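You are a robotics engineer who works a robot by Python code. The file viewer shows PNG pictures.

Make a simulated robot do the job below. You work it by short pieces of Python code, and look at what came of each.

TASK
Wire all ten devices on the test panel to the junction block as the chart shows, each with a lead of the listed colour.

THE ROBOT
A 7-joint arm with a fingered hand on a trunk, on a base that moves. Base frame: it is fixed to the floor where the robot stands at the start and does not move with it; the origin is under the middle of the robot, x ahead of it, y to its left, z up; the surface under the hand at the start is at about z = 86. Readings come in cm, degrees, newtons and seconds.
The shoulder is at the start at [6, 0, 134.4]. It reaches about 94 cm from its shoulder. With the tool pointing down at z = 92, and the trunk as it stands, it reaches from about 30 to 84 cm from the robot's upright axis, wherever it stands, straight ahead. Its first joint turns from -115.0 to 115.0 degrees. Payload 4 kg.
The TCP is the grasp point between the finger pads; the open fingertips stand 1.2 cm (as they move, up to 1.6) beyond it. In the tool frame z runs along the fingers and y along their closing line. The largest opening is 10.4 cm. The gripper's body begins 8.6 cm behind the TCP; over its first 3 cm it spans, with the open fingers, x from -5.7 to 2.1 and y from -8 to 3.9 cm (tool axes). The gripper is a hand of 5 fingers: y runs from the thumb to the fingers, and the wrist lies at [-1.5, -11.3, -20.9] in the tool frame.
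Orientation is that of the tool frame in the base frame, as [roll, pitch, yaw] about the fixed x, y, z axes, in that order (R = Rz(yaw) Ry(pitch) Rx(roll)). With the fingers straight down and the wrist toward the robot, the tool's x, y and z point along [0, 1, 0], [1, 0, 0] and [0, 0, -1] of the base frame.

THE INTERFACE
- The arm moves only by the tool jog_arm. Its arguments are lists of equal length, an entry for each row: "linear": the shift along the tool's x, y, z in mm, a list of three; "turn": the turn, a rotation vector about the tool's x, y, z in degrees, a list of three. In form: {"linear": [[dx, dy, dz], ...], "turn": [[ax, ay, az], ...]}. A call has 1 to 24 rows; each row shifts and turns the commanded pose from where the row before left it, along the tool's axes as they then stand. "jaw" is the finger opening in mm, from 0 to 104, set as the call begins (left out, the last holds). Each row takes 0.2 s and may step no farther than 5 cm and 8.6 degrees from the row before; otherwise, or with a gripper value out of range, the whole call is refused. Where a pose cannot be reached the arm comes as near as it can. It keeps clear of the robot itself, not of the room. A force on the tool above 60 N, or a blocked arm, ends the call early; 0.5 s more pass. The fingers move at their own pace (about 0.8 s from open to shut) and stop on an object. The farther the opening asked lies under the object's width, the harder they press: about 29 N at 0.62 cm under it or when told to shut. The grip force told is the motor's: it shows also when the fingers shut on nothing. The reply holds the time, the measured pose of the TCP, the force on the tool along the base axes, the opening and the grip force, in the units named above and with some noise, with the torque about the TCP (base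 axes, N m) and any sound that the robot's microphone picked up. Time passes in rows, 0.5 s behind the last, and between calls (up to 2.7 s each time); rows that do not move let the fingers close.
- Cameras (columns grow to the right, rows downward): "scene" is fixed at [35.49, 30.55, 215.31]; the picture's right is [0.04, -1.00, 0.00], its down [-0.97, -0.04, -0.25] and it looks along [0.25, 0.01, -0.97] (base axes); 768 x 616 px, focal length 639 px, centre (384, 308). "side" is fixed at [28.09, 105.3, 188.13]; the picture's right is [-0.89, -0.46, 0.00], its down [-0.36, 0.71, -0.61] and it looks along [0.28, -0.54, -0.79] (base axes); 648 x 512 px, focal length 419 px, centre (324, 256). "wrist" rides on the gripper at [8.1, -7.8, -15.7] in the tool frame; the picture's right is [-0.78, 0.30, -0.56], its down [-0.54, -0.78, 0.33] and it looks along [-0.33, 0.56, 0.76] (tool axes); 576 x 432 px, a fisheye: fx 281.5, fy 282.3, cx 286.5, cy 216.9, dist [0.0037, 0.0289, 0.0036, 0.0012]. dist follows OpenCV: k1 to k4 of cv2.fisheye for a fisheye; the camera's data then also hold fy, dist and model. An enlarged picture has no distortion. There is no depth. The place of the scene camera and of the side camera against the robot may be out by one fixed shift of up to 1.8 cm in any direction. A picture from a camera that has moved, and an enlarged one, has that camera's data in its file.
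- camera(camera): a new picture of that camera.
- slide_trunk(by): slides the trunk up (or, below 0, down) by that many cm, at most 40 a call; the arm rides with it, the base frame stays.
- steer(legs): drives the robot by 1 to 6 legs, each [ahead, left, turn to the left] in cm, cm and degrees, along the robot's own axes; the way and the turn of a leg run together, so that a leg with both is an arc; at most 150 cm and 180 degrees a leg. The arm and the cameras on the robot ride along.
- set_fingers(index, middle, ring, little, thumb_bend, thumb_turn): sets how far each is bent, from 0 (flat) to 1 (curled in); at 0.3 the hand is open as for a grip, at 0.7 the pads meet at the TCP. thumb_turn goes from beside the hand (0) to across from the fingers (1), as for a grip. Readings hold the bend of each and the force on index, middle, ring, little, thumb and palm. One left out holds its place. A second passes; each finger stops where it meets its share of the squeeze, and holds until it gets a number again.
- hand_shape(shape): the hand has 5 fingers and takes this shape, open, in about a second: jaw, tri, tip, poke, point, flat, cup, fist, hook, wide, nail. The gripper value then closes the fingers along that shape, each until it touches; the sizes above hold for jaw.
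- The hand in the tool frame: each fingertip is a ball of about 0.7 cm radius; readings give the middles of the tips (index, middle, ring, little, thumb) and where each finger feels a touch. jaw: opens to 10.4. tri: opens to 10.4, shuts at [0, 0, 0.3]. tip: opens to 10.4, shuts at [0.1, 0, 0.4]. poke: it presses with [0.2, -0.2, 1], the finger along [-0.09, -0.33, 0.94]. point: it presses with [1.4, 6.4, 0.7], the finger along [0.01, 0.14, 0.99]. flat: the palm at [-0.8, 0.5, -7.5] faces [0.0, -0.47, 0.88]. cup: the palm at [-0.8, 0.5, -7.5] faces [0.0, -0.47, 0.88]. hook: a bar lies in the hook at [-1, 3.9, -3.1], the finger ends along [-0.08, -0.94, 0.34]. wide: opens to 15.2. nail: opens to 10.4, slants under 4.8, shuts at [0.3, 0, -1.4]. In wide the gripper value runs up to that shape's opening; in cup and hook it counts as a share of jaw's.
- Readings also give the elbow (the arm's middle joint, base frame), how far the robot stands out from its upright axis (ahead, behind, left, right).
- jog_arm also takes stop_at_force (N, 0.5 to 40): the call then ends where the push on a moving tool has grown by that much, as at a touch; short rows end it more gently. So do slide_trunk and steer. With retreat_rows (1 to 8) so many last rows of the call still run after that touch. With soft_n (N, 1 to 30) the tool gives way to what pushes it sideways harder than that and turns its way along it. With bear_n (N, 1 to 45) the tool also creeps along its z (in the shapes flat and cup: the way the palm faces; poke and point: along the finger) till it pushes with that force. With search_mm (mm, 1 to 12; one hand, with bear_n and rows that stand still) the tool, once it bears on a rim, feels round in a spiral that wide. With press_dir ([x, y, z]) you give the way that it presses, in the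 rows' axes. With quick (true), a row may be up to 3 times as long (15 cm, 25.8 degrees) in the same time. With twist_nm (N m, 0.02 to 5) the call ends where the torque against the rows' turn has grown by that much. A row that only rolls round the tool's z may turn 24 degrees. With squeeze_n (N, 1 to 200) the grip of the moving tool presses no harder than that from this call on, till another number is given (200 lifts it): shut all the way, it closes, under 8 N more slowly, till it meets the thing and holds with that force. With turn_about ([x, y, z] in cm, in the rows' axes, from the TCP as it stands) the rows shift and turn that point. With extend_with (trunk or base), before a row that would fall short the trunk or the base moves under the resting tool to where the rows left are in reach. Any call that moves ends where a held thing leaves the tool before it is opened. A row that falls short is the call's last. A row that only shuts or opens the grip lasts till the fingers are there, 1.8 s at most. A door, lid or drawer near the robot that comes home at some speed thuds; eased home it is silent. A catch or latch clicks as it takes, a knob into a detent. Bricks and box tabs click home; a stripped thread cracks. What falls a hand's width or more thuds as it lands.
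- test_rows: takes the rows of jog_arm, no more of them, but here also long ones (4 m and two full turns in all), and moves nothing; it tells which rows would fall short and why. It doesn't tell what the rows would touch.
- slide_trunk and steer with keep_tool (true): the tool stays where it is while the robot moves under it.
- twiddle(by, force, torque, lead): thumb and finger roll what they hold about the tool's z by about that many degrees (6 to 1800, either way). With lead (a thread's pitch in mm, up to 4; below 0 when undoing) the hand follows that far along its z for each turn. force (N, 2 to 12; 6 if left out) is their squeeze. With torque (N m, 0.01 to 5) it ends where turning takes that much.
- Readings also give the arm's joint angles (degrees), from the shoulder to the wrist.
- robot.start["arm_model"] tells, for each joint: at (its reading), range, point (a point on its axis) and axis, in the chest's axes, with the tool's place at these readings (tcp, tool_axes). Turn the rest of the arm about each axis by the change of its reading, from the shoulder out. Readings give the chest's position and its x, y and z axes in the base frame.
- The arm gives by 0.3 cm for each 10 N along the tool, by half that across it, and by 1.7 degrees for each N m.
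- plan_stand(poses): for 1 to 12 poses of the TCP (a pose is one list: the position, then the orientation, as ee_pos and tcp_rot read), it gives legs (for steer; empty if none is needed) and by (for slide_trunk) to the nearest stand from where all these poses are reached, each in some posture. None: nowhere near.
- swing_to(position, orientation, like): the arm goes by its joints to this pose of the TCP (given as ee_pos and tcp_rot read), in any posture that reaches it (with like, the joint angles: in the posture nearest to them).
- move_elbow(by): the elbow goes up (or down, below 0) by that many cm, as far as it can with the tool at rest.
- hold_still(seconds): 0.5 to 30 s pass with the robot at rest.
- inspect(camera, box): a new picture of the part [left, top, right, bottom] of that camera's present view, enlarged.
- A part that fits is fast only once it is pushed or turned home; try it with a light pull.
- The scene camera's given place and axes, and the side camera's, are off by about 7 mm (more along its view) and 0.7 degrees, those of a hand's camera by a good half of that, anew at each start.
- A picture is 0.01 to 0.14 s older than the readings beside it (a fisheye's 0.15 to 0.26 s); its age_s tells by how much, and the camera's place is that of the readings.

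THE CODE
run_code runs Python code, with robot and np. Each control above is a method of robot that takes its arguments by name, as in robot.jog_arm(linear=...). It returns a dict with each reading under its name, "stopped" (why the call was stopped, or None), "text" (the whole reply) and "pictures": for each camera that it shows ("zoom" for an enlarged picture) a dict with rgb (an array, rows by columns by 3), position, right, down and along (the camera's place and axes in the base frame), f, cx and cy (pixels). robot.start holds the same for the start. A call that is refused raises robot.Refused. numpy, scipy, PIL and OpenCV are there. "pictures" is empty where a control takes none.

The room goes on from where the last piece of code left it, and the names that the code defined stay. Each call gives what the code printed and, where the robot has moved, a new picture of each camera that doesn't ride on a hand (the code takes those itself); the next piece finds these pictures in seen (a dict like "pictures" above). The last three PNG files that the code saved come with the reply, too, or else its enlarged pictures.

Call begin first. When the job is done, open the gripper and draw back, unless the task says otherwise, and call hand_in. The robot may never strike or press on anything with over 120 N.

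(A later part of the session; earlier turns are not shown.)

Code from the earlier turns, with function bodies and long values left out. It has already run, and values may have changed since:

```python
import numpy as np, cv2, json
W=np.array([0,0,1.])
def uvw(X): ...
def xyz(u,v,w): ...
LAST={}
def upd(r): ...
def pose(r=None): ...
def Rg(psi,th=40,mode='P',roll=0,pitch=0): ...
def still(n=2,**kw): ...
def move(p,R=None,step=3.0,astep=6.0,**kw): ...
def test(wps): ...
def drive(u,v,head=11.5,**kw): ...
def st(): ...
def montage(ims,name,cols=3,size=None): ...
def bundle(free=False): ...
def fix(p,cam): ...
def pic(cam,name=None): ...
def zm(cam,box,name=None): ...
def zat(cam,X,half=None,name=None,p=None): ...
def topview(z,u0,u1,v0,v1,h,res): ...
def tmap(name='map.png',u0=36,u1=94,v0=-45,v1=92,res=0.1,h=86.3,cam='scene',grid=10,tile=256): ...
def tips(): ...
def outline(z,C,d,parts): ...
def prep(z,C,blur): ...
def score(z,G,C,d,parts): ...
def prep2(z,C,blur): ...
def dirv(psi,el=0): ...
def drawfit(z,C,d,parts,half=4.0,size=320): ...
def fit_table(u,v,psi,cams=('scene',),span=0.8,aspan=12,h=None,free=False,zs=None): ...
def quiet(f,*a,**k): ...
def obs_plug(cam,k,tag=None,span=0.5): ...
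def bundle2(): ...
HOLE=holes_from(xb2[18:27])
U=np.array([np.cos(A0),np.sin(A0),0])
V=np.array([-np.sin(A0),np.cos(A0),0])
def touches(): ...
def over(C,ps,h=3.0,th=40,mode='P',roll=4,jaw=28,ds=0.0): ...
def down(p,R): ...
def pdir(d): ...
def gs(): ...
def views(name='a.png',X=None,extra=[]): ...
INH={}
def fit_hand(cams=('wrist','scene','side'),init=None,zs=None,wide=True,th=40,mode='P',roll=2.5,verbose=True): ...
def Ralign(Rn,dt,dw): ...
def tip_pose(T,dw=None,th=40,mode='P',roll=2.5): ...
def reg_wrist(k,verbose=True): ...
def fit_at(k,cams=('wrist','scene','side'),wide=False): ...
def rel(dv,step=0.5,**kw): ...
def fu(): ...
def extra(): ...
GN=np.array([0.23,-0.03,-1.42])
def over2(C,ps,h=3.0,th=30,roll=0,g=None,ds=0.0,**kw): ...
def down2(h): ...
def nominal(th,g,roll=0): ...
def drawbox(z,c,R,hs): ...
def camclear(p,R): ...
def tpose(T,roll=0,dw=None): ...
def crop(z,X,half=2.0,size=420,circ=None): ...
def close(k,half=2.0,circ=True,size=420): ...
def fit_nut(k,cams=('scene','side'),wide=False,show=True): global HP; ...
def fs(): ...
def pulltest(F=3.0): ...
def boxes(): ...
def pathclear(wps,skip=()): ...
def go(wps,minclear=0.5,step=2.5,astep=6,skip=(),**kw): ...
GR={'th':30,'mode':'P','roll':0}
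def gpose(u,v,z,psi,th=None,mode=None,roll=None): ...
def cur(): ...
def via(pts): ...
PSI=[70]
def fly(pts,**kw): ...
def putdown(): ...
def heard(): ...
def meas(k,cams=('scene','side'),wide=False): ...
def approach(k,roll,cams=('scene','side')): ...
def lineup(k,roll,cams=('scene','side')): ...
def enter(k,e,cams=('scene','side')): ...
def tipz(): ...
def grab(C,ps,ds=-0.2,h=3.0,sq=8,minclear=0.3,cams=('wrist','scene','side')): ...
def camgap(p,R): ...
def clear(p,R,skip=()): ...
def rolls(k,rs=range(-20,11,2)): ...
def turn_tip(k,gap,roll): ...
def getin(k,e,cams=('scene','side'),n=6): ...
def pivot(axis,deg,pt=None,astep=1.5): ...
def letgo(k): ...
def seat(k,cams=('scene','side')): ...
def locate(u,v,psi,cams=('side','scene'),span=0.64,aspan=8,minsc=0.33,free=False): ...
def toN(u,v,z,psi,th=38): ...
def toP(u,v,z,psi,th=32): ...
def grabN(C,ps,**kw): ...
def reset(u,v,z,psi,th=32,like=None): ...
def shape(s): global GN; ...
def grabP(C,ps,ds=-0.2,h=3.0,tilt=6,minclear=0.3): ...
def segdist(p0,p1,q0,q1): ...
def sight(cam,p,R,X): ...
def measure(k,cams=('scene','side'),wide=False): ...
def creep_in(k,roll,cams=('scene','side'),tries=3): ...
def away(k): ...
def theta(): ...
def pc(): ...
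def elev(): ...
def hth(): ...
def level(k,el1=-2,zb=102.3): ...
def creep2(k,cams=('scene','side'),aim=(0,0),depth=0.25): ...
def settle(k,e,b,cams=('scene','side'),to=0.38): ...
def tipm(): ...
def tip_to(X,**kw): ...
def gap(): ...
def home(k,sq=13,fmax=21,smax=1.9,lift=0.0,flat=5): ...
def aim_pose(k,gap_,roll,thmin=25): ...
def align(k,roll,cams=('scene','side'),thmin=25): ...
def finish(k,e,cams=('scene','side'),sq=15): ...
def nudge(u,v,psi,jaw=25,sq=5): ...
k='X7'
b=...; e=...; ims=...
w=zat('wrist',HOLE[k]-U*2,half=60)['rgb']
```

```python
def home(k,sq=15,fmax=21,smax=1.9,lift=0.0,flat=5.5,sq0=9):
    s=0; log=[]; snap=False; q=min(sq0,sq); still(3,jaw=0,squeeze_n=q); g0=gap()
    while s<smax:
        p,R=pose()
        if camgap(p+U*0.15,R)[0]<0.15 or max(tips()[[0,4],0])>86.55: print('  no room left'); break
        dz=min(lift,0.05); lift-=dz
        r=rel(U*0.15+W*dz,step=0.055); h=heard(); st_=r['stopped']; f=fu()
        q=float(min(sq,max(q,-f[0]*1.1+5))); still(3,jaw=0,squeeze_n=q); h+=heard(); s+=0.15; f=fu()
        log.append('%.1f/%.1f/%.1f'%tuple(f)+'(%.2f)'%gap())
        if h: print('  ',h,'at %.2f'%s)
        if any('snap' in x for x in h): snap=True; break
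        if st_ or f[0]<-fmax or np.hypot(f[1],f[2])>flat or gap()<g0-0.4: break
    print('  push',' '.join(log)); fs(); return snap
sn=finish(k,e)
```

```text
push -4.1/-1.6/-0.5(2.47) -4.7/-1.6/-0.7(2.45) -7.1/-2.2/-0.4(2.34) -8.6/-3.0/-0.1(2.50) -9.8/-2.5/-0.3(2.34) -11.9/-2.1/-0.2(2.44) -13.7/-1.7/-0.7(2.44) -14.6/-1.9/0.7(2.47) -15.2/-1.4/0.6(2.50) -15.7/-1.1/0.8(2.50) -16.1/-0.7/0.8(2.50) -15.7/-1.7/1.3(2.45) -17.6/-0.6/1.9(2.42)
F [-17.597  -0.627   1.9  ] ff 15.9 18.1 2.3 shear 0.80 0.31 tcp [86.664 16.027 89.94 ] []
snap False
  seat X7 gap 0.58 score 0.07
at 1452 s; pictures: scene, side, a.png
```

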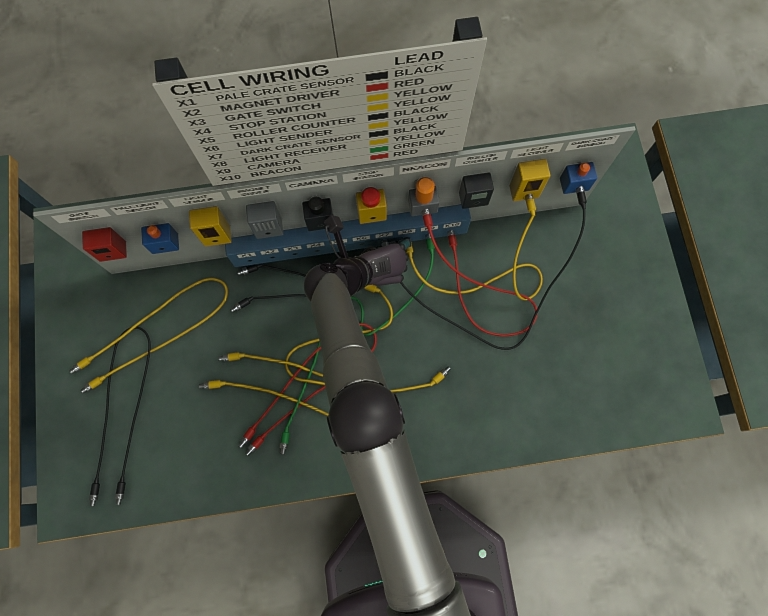

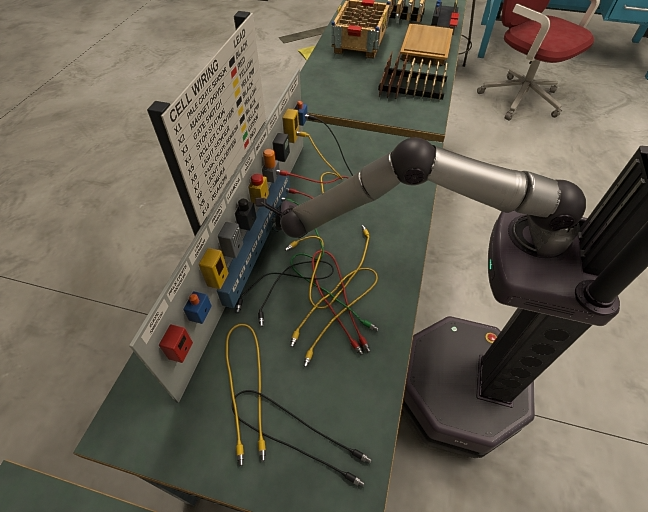

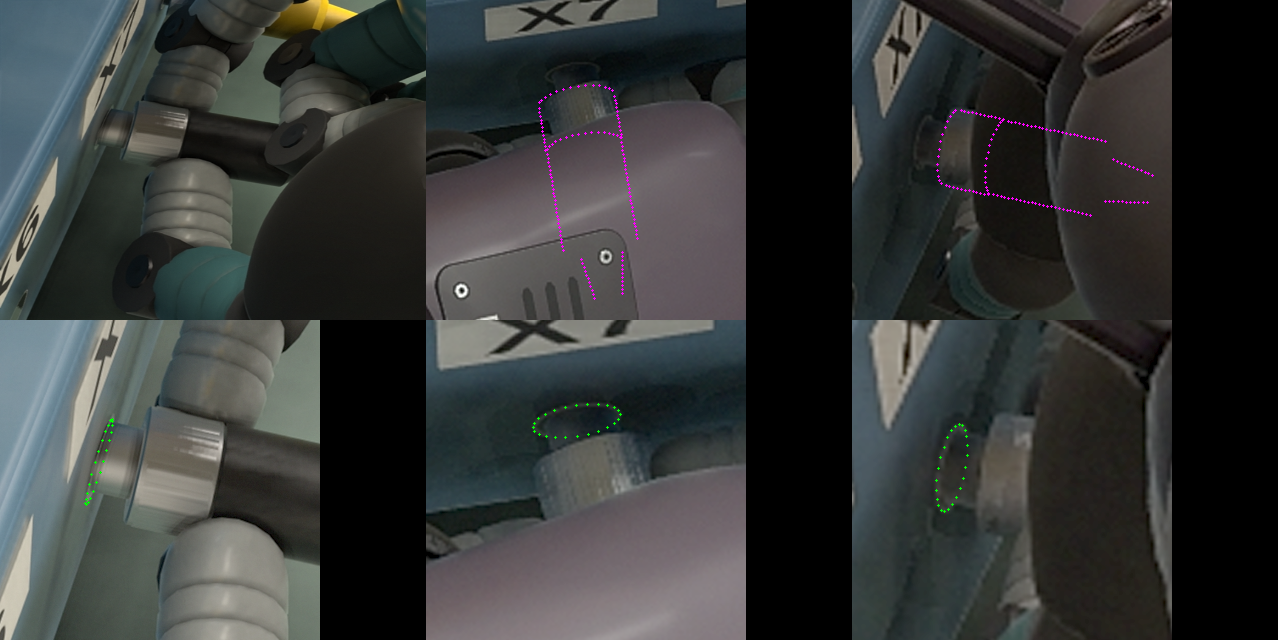

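```python
def to_rear(k,dz=-0.1):
    for i in range(6):
        if fu()[0]>-3.5: break
        rel(-U*0.15,step=0.08); still(3)
    still(4,jaw=19,squeeze_n=8); fs()
    h=uvw(HOLE[k])
    tip_to([84.6,h[1],h[2]+dz],step=0.25); tip_to([83.45,h[1],h[2]+dz],step=0.25); still(2); print(tips()[[0,4]].round(2)); fs()
    ims=seat(k)
    return ims+[cv2.resize(zat('wrist',HOLE[k]-U*3,half=60)['rgb'],(426,320))]
ims=to_rear(k)
montage(ims,'a.png',3)
```

```text
F [-1.957  1.245  3.91 ] ff 0.0 0.0 6.0 shear -0.01 -0.10 tcp [86.628 16.443 90.4  ] []
[[83.52 14.82 91.31]
 [83.44 18.26 91.24]]
F [0.263 0.231 0.01 ] ff 0.0 0.0 0.1 shear 0.09 0.07 tcp [83.987 16.461 89.93 ] []
  seat X7 gap 0.66 score 0.24
at 1464 s; pictures: scene, side, a.png
```

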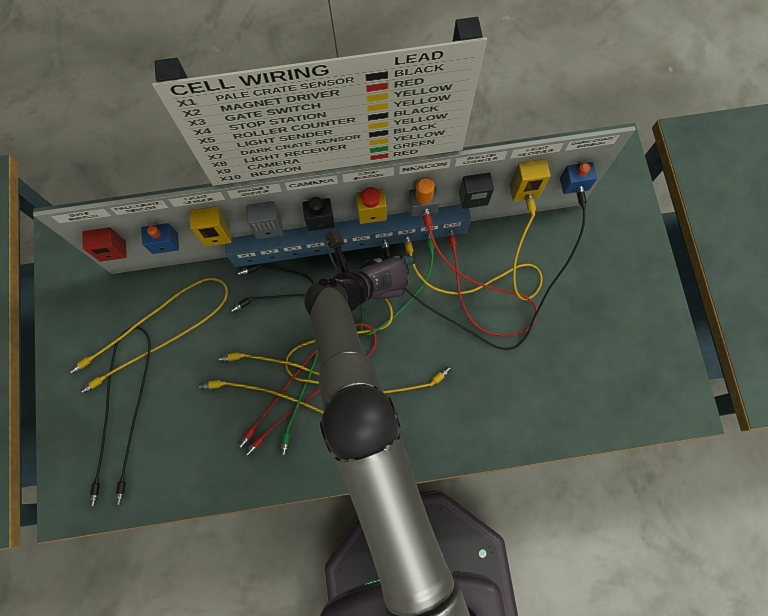

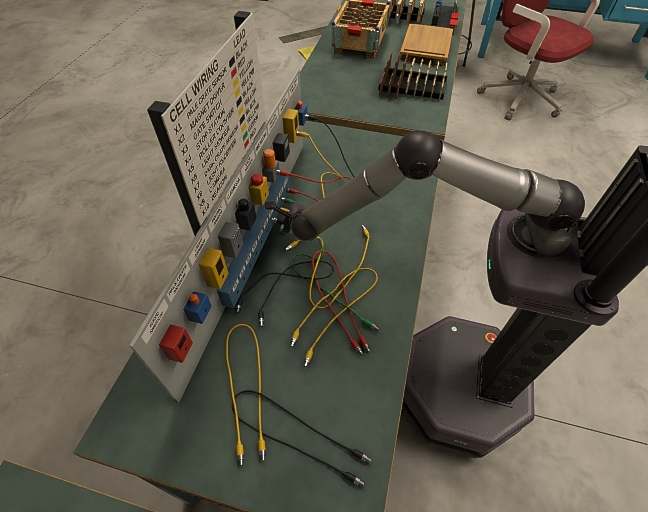

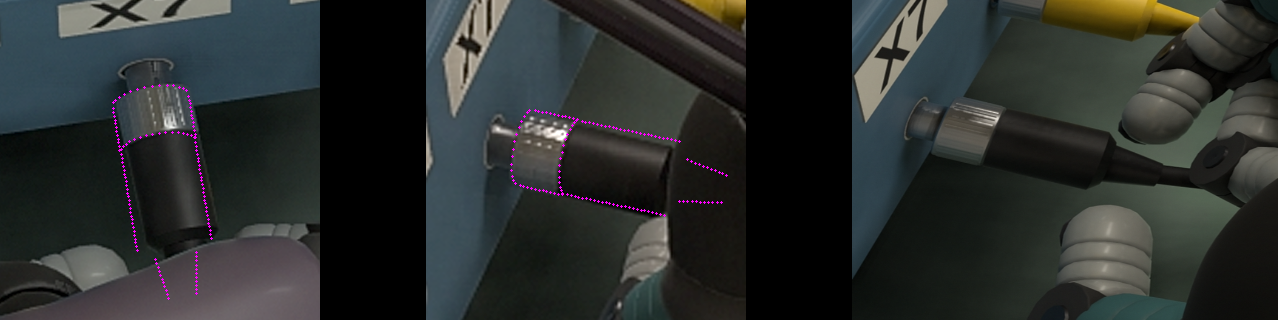

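```python
h=uvw(HOLE[k]); tip_to([83.38,h[1]-0.15,h[2]-0.12],step=0.2); still(2)
still(6,jaw=0,squeeze_n=8); fs(); print(tips()[[0,4]].round(2),'gap %.2f'%gap(),touches())
rel(V*0.1+W*0.05); 
sn=home(k,sq=11,sq0=8,smax=1.3,fmax=24); print(sn)
ims=seat(k)+[cv2.resize(zat('wrist',HOLE[k]-U*3,half=60)['rgb'],(426,320))]
montage(ims,'a.png',3)
```

```text
F [-2.608 -0.213  0.09 ] ff 3.6 0.7 0.1 shear 0.04 -0.12 tcp [83.731 16.361 90.03 ] []
[[83.34 15.92 91.41]
 [83.29 17.43 91.53]] gap 1.51 ['touch: [[0.75, 0.13, -0.86], -, -, -, [0.84, -0.47, -0.82]]']
   ['heard: snap'] at 0.30
  push -6.7/-1.8/-0.1(1.32) -9.3/-4.3/-0.0(1.27)
F [-9.339 -4.287 -0.04 ] ff 21.8 0.0 0.0 shear 0.44 0.29 tcp [83.694 15.889 89.97 ] []
True
  seat X7 gap 0.18 score 0.32
at 1472 s; pictures: scene, side, a.png
```

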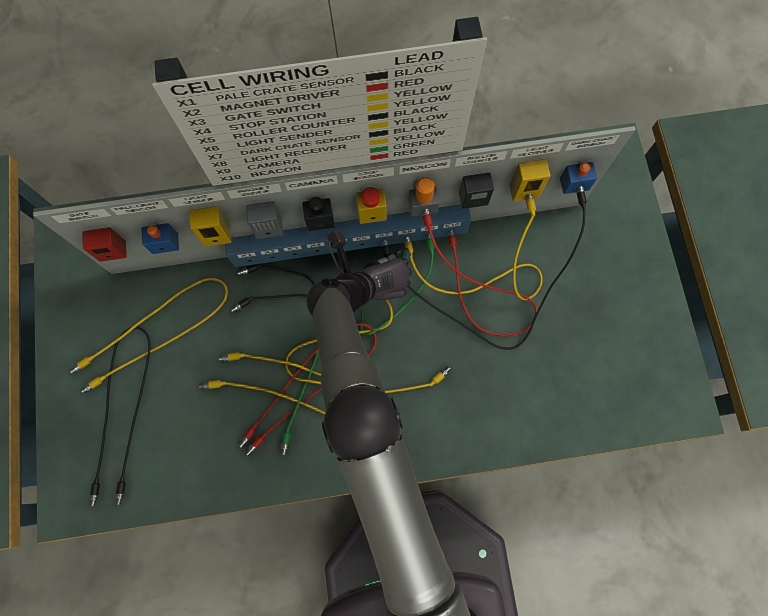

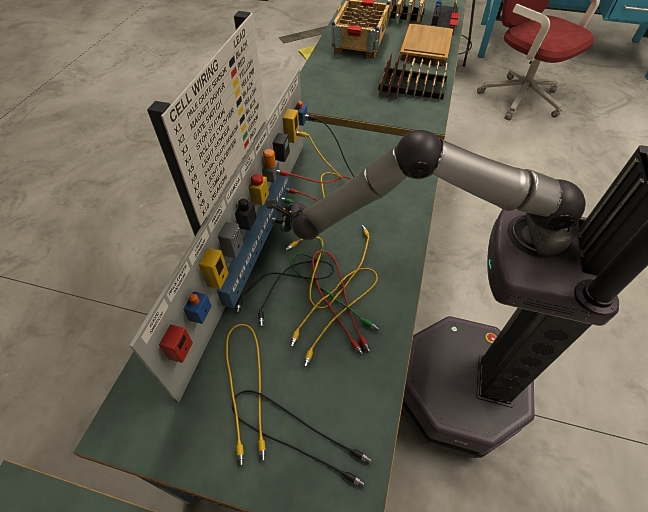

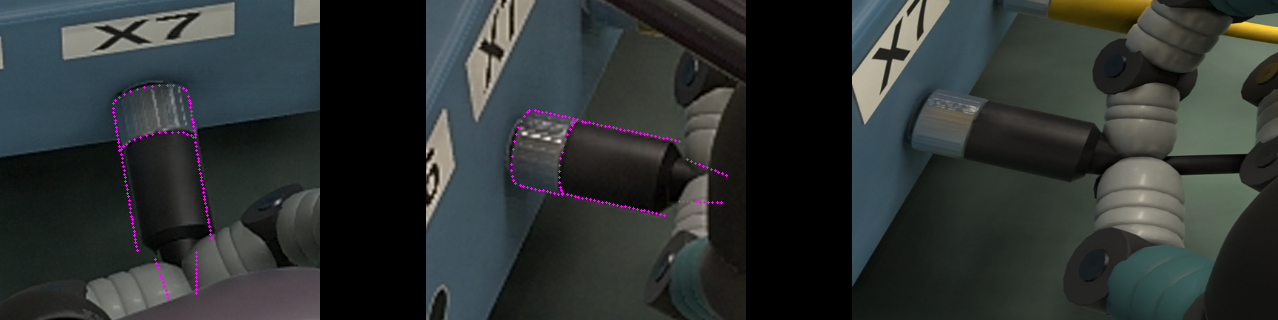

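```python
for i in range(4):
    rel(U*0.13+V*0.04,step=0.05); still(3); print(fu().round(1),heard(),LAST['finger forces'])
    if fu()[0]<-15: break
ims=seat(k)+[cv2.resize(zat('wrist',HOLE[k]-U*3,half=60)['rgb'],(426,320))]
rel(-U*0.5,step=0.1); away(k)
ims+=seat(k)+seat('X8')
montage(ims,'a.png',4)
```

```text
[-5.1 -2.   0.7] [] [1.0, 0.0, 0.0, 0.0, 1.9, 0.0]
[-5.9 -2.   0.4] [] [2.4, 0.1, 0.0, 0.0, 2.0, 0.1]
[-8.5 -1.3  0.6] [] [4.2, 0.0, 0.0, 0.1, 2.6, 0.0]
[-11.1  -1.7   1. ] [] [6.1, 0.0, 0.0, 0.1, 3.2, 0.0]
  seat X7 gap 0.02 score 0.19
  seat X7 gap 0.04 score 0.25
  seat X8 gap 0.24 score 0.37
at 1485 s; pictures: scene, side, a.png
```

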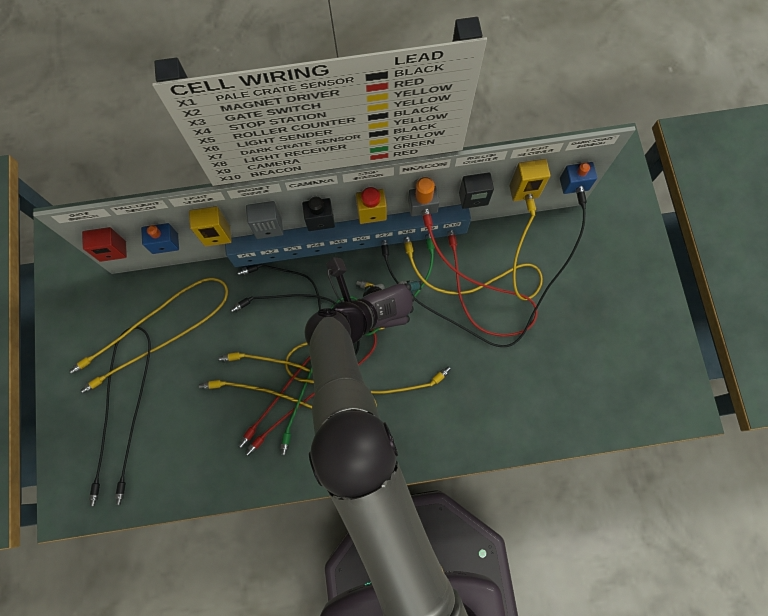

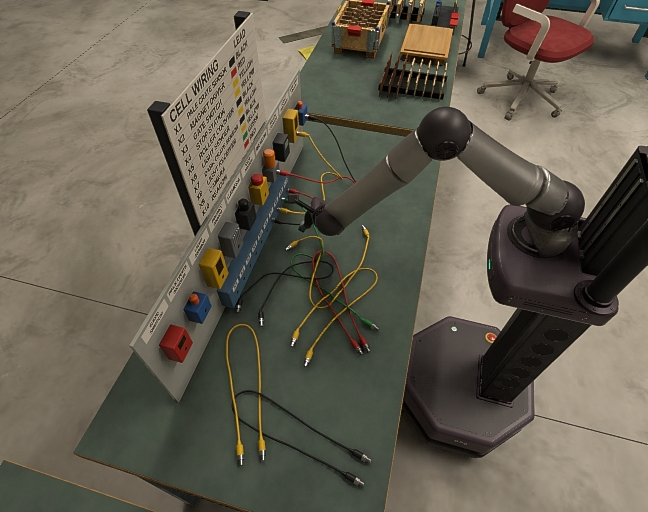

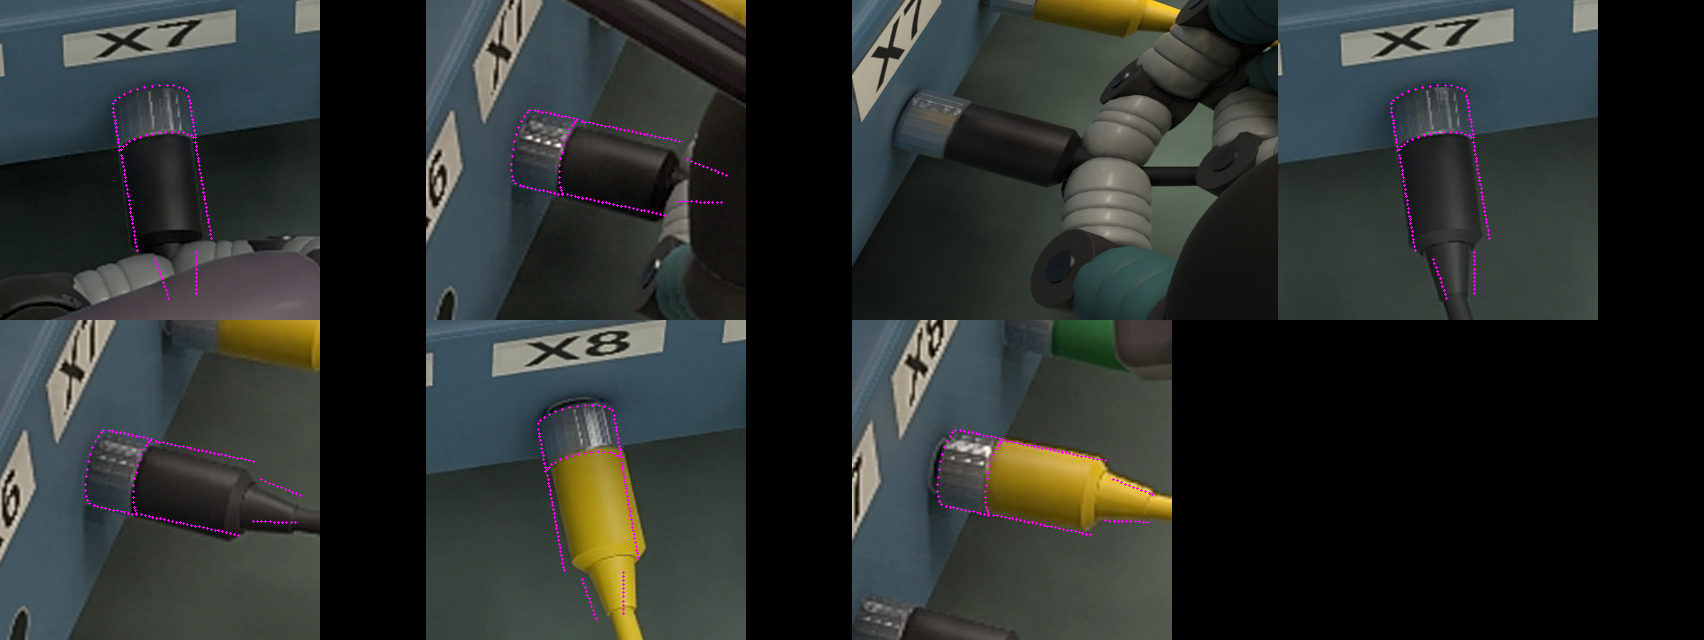

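```python
def repress(k,roll=-15,dv=0.0,dz=0.45,u0=83.35,fend=13):
    h=uvw(HOLE[k]); still(3,jaw=12,squeeze_n=6)
    P1=gpose(u0-1.0,h[1]+dv,h[2]+3.5,0,th=31,roll=roll); P2=gpose(u0-0.3,h[1]+dv,h[2]+1.5,0,th=31,roll=roll)
    print(clear(*gpose(u0+0.8,h[1]+dv,h[2]+dz,0,th=31,roll=roll),skip=('plug'+k,)))
    go([P1,P2],step=1.0,astep=4,minclear=0.1,skip=('plug'+k,))
    r=tip_to([u0,h[1]+dv,h[2]+dz],step=0.2,stop_at_force=3); still(5,jaw=0,squeeze_n=5); print(tips()[[0,4]].round(2),'gap %.2f'%gap()); fs()
    log=[]
    for i in range(12):
        rel(U*0.13,step=0.05); still(3); f=fu(); log.append('%.1f/%.1f/%.1f'%tuple(f)+''.join(heard()))
        if f[0]<-fend or np.hypot(f[1],f[2])>6: break
    print(' '.join(log)); print(tips()[[0,4]].round(2))
    ims=[cv2.resize(zat('wrist',HOLE[k]-U*3,half=60)['rgb'],(426,320))]
    rel(-U*0.7,step=0.15); still(3,jaw=14); rel(W*2.0-U*0.7,step=0.4,stop_at_force=5); rel(W*2.5-U*5,step=1.5); still(1,jaw=27,squeeze_n=8)
    PSI[0]=0; GR.update(mode='P',th=31,roll=0)
    return ims+seat(k)
ims=repress('X8',dv=-0.12)
ims+=seat('X9')+seat('X10')
montage(ims,'a.png',4)
```

```text
(-0.9, 'thD', 'plugX7')
[[83.4  11.21 92.14]
 [83.34 12.59 91.73]] gap 1.44
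F [-1.032 -0.347  0.45 ] ff 0.0 0.1 0.1 shear 0.06 0.41 tcp [83.758 11.34  90.68 ] []
-2.0/0.1/0.7 -5.4/-0.4/-0.1 -5.8/-0.3/0.3 -7.7/0.0/-0.2 -9.6/-0.0/0.1 -10.0/-0.3/0.4 -13.6/0.2/0.0
[[83.71 11.31 92.05]
 [83.43 12.66 91.62]]
  seat X8 gap 0.04 score 0.58
  seat X9 gap 0.08 score 0.32
  seat X10 gap 0.08 score 0.54
at 1510 s; pictures: scene, side, a.png
```

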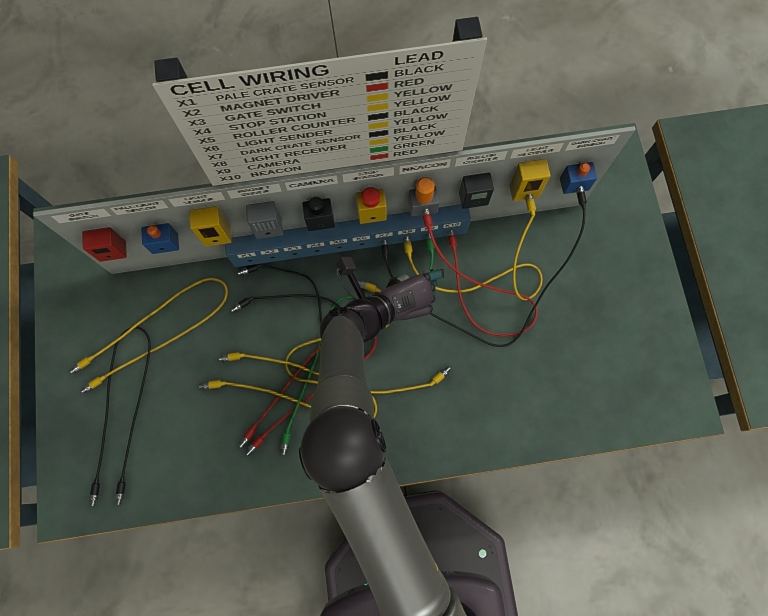

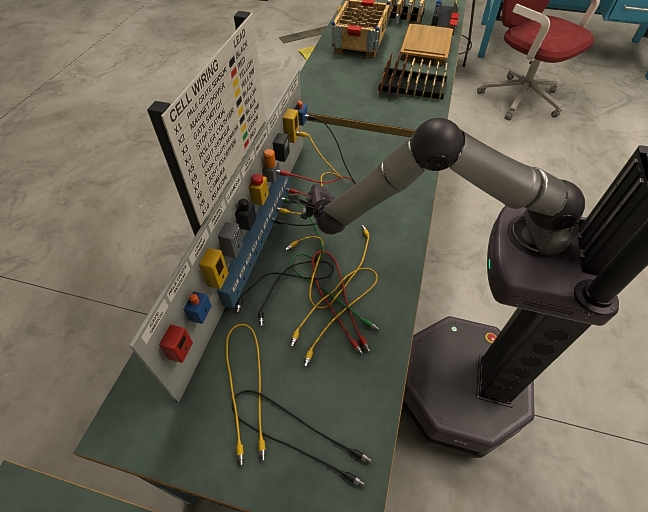

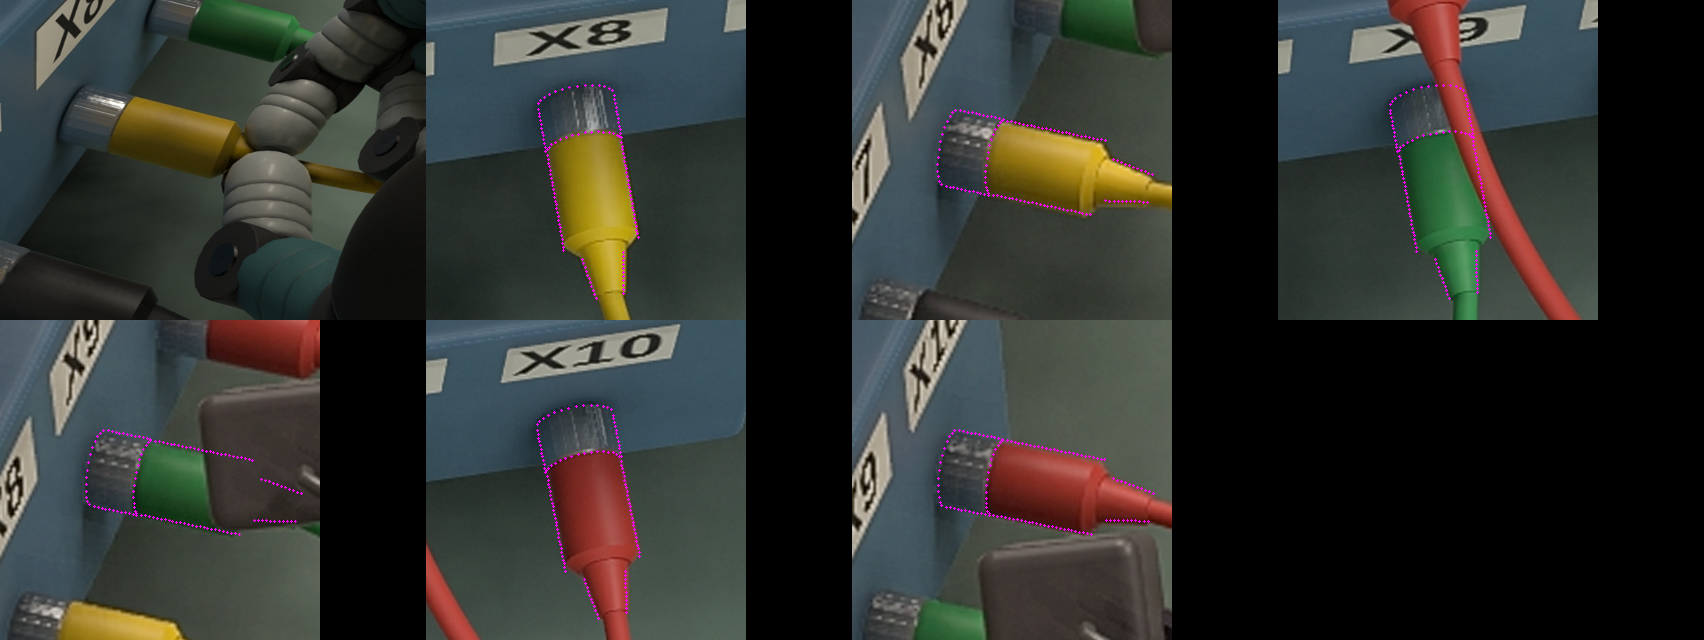

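```python
ims=seat('X7')
fly([(70,12,104,0),(52,-4,108,60)],step=2.5)
raw=tmap('map.png',38,94,0,92,0.065); st()
```

```text
seat X7 gap 0.04 score 0.19
tcp [ 52.329  -3.527 106.59 ] rot [-179.6, -31.1, 71.8] q [111.4, 56.1, 78.4, 120.8, -51.9, 18.6, 29.9] F [0.0, 0.0, 0.4] w 2.63 base (array([ 9.695, 18.656]), 11.2) elb [  4.997  -8.088 139.   ]
at 1515 s; pictures: scene, side, map.png
```

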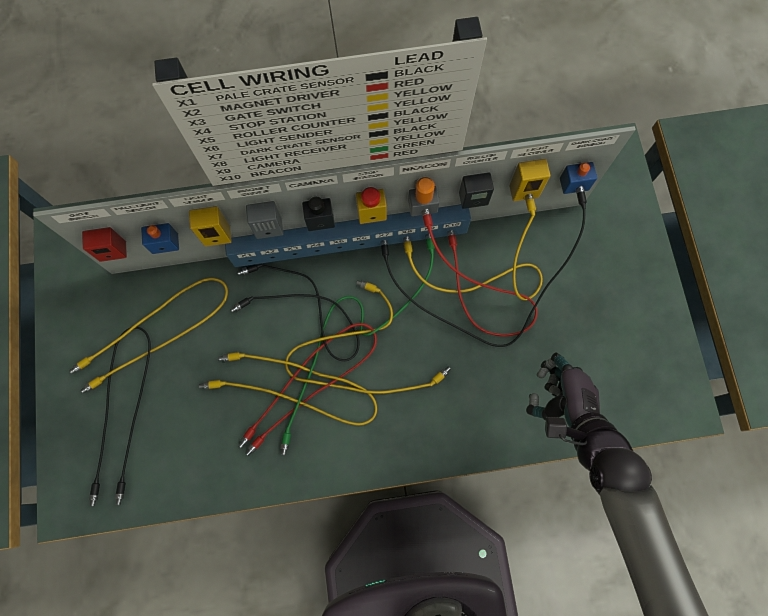

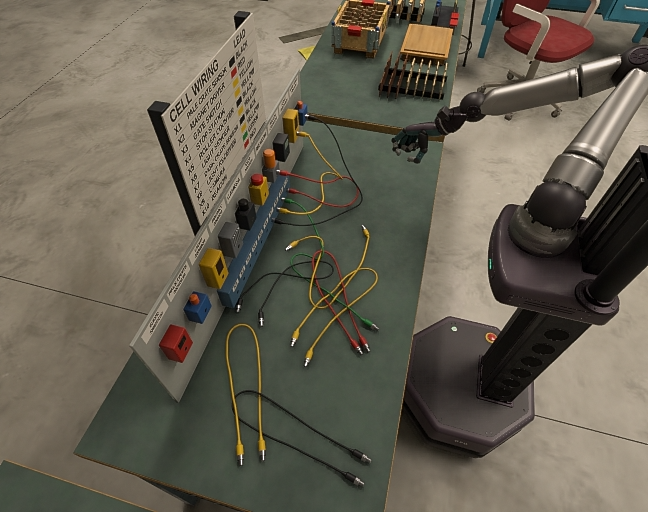

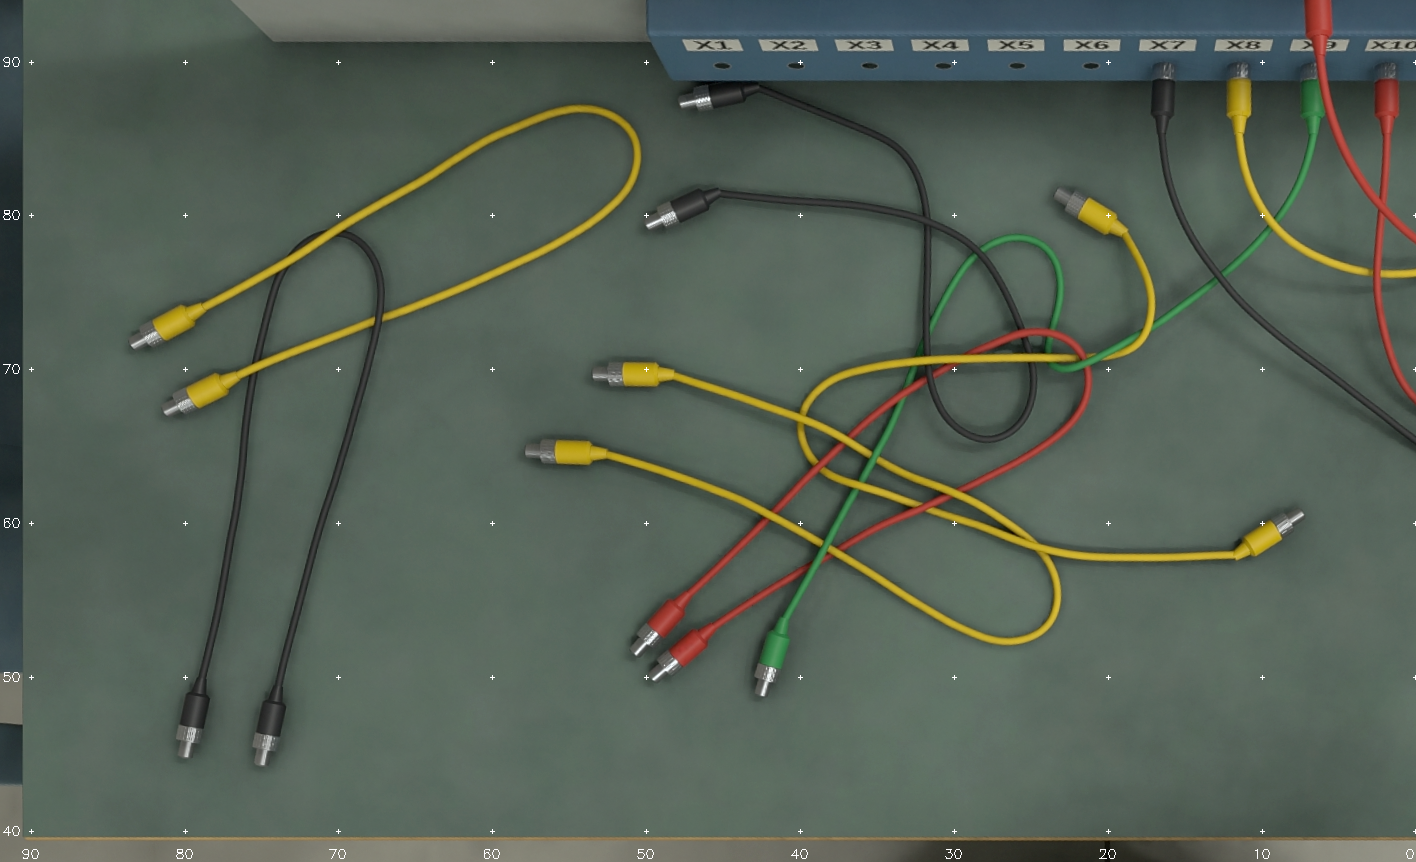

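```python
def grabP(C,ps,ds=-0.25,h=3.0,tilt=0,minclear=0.3,th=31,roll=0,zmax=87.02,sq=12):
    GR.update(mode='P',th=th,roll=roll)
    c=uvw(C+dirv(ps)*ds); ps+=360*round((PSI[0]-ps)/360)
    cl=clear(*gpose(c[0],c[1],86.8,ps))
    if cl[0]<minclear: raise RuntimeError(f'grasp too close {cl}')
    fly([(c[0],c[1],87+h,ps)],minclear=minclear,step=1.5)
    r=rel(-W*(tipz()-87.35),step=0.6,stop_at_force=5)
    for i in range(4):
        r=still(4,bear_n=3,press_dir=pdir(-W))
        if tipz()<86.93 and (r['finger forces'][0]>0.6 or r['finger forces'][4]>0.6): break
    t=tips(); print('pressed z',t[0][2].round(2),t[4][2].round(2),r['finger forces'],i,'off',(cur()[0]-c)[:2].round(2))
    if tipz()>zmax:
        montage([zat('wrist',C,half=70)['rgb'],zat('side',C)['rgb']],'a.png',2); raise RuntimeError('too high')
    r=still(6,bear_n=3,press_dir=pdir(-W),jaw=0,squeeze_n=6); t=tips(); print('closed z',t[0][2].round(2),t[4][2].round(2),'gap %.2f'%np.linalg.norm(t[0]-t[4]),r['finger forces'])
    still(2,jaw=0,squeeze_n=sq)
    r=rel(W*1.8,step=0.6); still(2); t=tips(); print('lifted gap %.2f'%np.linalg.norm(t[0]-t[4]),LAST['finger forces'],fu().round(1))
    Rn=Rg(0,GR['th'],'P',roll); INH['c']=GN+Rn.T@(U*-ds-W*0.1); INH['d']=Rn.T@U
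    if LAST['finger forces'][0]<1.5 or LAST['finger forces'][4]<1.5: raise RuntimeError('not held')
    ims,s=quiet(fit_hand,('wrist','scene','side'),init=(INH['c'],INH['d']),wide=True); p,R=pose(); m=(t[0]+t[4])/2
    print('plug axis above tips %.2f'%(uvw(p+R@INH['c'])[2]-m[2]),s.strip().split('tip')[1][24:],'theta %.1f'%theta())
    return ims
C,ps,ims0=locate(80,20.6,57)
drive(10,24)
reset(66,18,102,55,th=31)
montage(ims0,'a.png',2)
```

```text
plug [79.783 20.613 86.65 ] psi 59.1 el 0.0 score 0.60
tcp [ 66.378  18.431 100.59 ] rot [-179.6, -31.1, 66.4] q [39.2, 36.4, 28.5, 119.5, 1.0, -17.0, 21.8] F [0.2, -0.6, 0.4] w 2.63 base (array([ 9.792, 24.764]), 11.3) elb [ 31.971  10.945 147.87 ]
at 1520 s; pictures: scene, side, a.png
```

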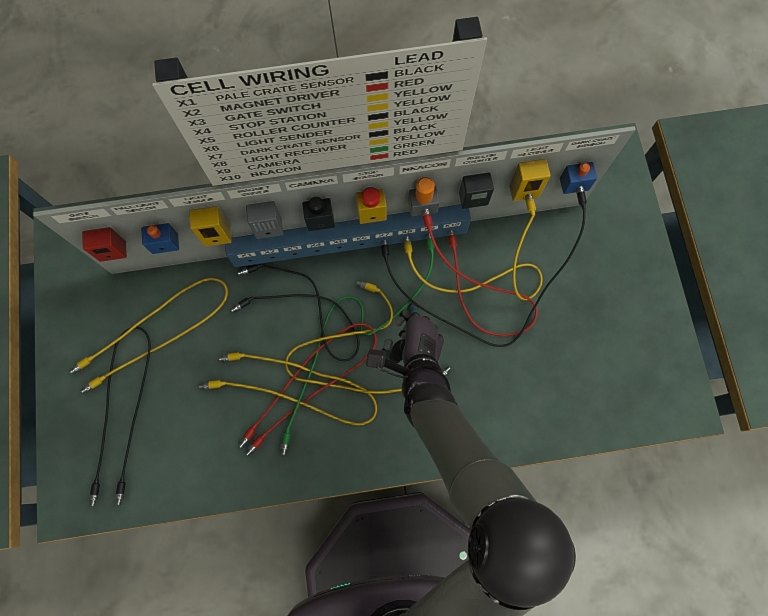

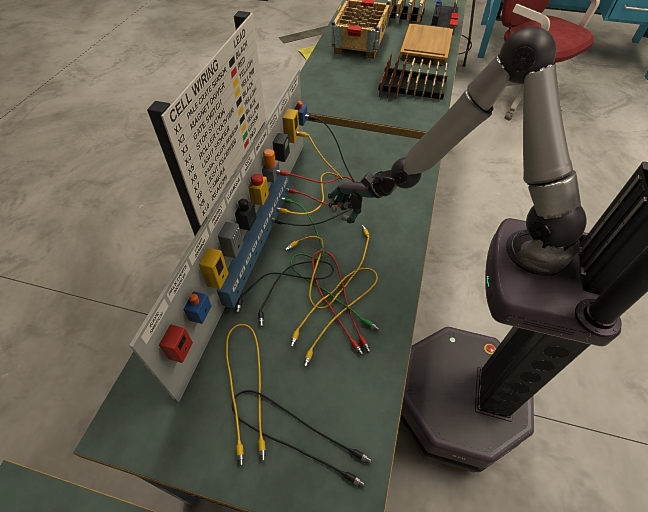

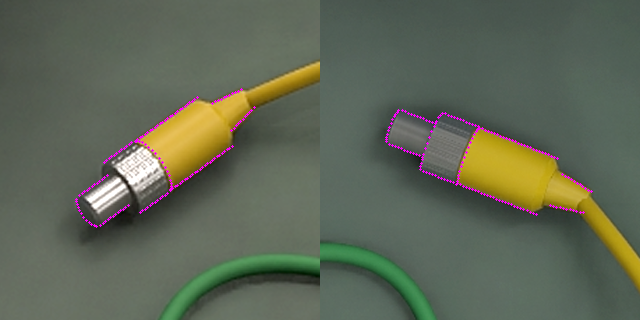

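```python
def descend(C,ps,ds=-0.1,th=31,roll=0,mode='P',jaw=22,h=3.0,minclear=0.2):
    GR.update(mode=mode,th=th,roll=roll); still(3,jaw=jaw,squeeze_n=8)
    c=uvw(C+dirv(ps)*ds); ps+=360*round((PSI[0]-ps)/360)
    cl=clear(*gpose(c[0],c[1],86.8,ps)); print(cl)
    if cl[0]<minclear: raise RuntimeError(f'grasp too close {cl}')
    fly([(c[0],c[1],87+h+5,ps)],minclear=minclear,step=2)
    r=rel(-W*(tipz()-87.4),step=0.6,stop_at_force=4)
    for i in range(2):
        r=still(4,bear_n=3,press_dir=pdir(-W))
        if tipz()<86.93: break
    t=tips(); print('pressed z',t[0][2].round(2),t[4][2].round(2),r['finger forces'],fu().round(1),'off',(cur()[0]-c)[:2].round(2))
    return [cv2.resize(zat('wrist',C,half=70)['rgb'],(500,375)),cv2.resize(zat('side',C)['rgb'],(475,375))]
ims=descend(C,47,th=30,roll=5)
montage(ims,'a.png',2)
```

```text
(1.5, 'inP', 'plugX7')
STOPPED: stopped in row 11: the force on the tool changed by as much as was ask
pressed z 90.08 90.46 [0.1, 0.0, 0.0, 0.0, 0.1, 0.0] [-0.4 -0.1  2.4] off [ 0.02 -0.04]
at 1529 s; pictures: scene, side, a.png
```

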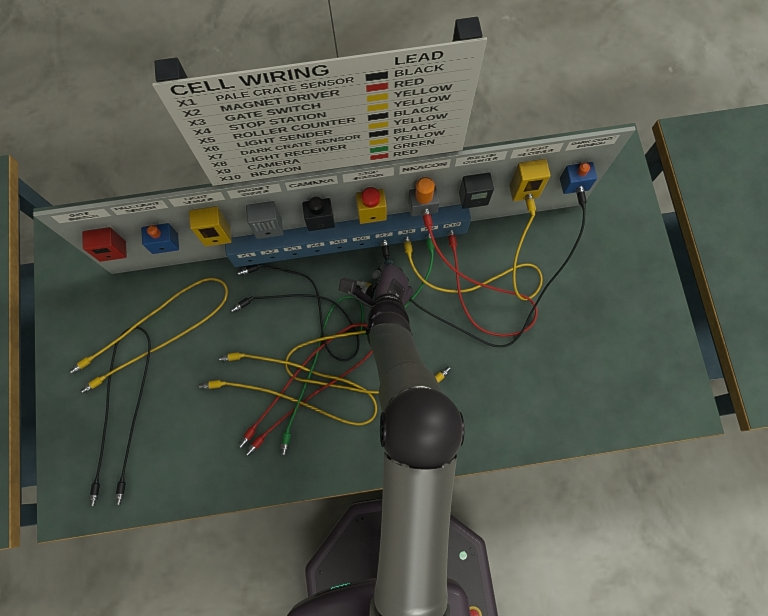

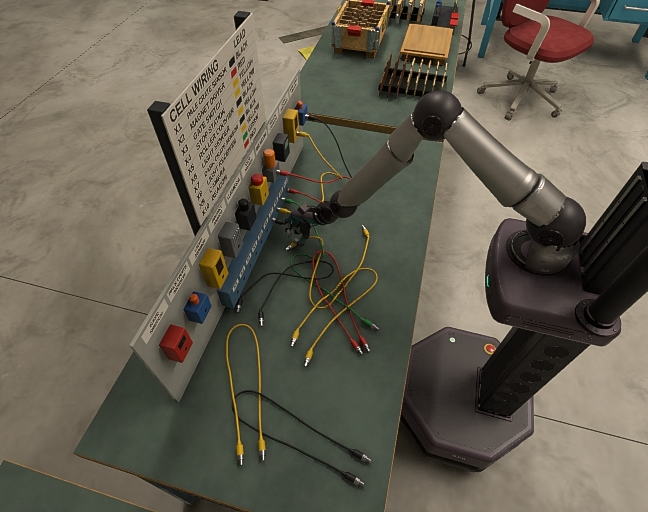

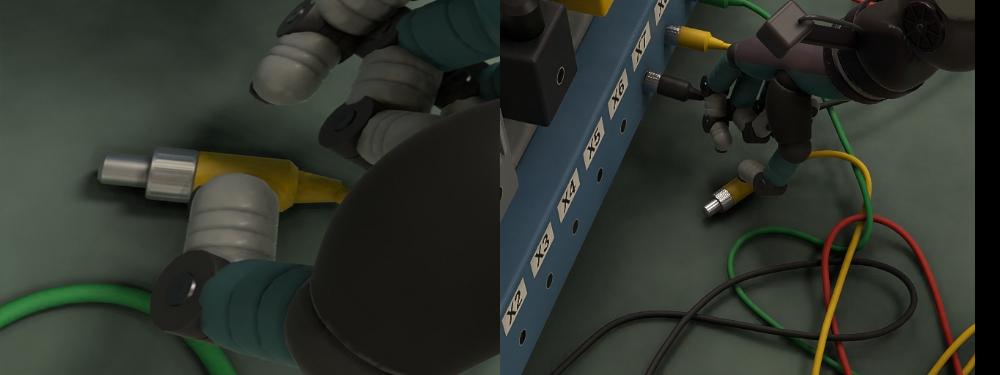

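```python
rel(W*7,step=1.0); fly([(74,22,100,0)],step=2)
ims=seat('X7')
upd(robot.hand_shape(shape='point')); print(LAST['fingertips'])
PT=np.array(LAST['fingertips'][0])
def ppose(u,v,z,psi=0,th=10,roll=12):
    R=Rg(psi,th,'P',roll); return xyz(u,v,z)-R@PT,R
P1=ppose(79.3,17.4,94); print(camgap(*ppose(79.3,17.4,86.8)),camgap(*ppose(79.3,22,86.8)),test([ppose(76,19,98),P1,ppose(79.3,17.4,86.8)]))
move(*ppose(76,19,98),step=2); move(*P1,step=1.5); print(tips().round(1))
w=pic('wrist')['rgb']; s=zat('side',xyz(79,17,91))['rgb']
montage([w,s],'a.png',2)
```

```text
seat X7 gap 0.16 score 0.37
[[1.39, 6.39, -0.11], [-1.03, -0.67, -5.39], [-2.5, -1.08, -5.85], [-3.68, -1.02, -6.16], [2.56, 3.85, -2.56]]
(2.27, 'CAMERA') (2.77, 'CAMERA') every row is in reach
fingertips at the last pose, as now bent (base frame): [[74.2, 33.1, 86.9], [69.7, 38.2, 93.2], [68.1, 38.2, 93.4], [67.0, 37.9, 93.4], [74.5, 35.3, 89.9]]
[[ 79.1  17.6  93.7]
 [ 75.8  23.2 100.4]
 [ 74.3  23.4 100.6]
 [ 73.   23.4 100.9]
 [ 79.   20.1  97.1]]
at 1538 s; pictures: scene, side, a.png
```

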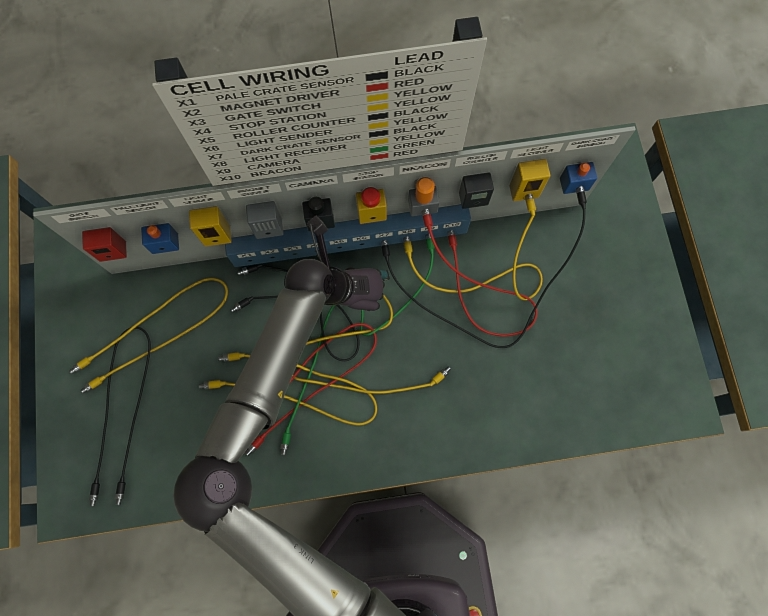

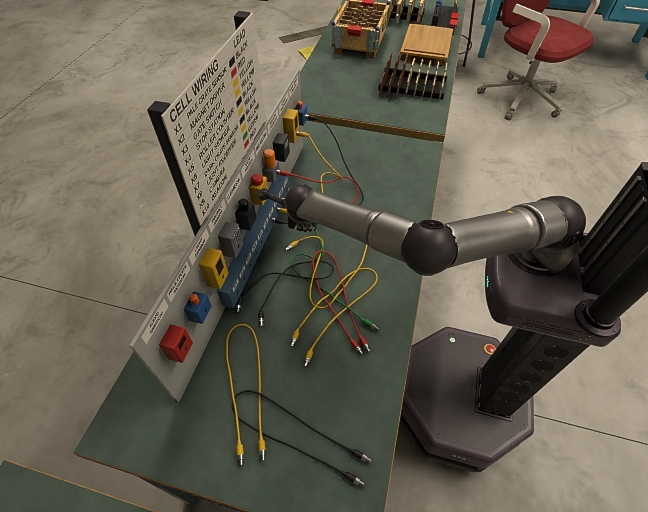

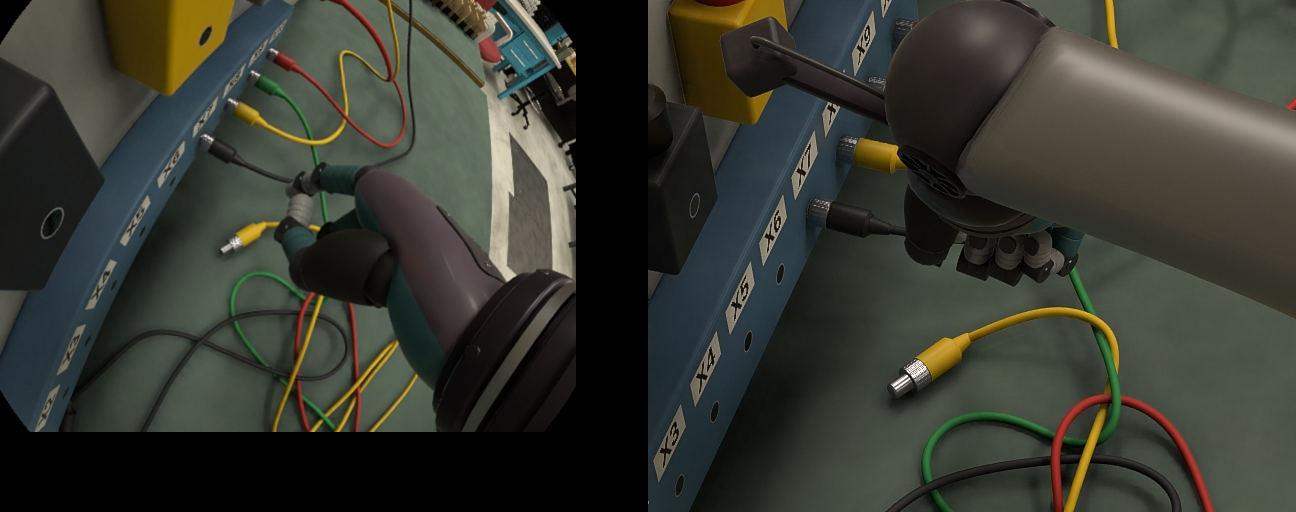

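```python
def ft(): return tips()[0]
r=rel(-W*(ft()[2]-87.2),step=0.6,stop_at_force=3); print(ft(),fu())
if not r['stopped']:
    r=rel(-W*0.7,step=0.12,stop_at_force=1.5); still(2); print(ft(),fu(),LAST['finger forces'])
    rel(W*0.08)
    r=rel(V*4.6+U*0.3,step=0.4,stop_at_force=5); print(ft(),fu())
    rel(-V*0.6+W*0.3,step=0.4); rel(W*6,step=1.0)
move(*ppose(70,22,102),step=2)
s=zat('side',xyz(79,22,87))['rgb']
montage([s],'a.png',2)
```

```text
[79.182 17.603 87.206] [0.334 0.135 0.5  ]
[79.135 17.631 86.696] [-0.201  0.655  0.53 ] [0.1, 0.0, 0.0, 0.0, 0.1, 0.0]
[79.585 22.216 86.883] [ 0.583 -0.632 -0.2  ]
at 1551 s; pictures: scene, side, a.png
```

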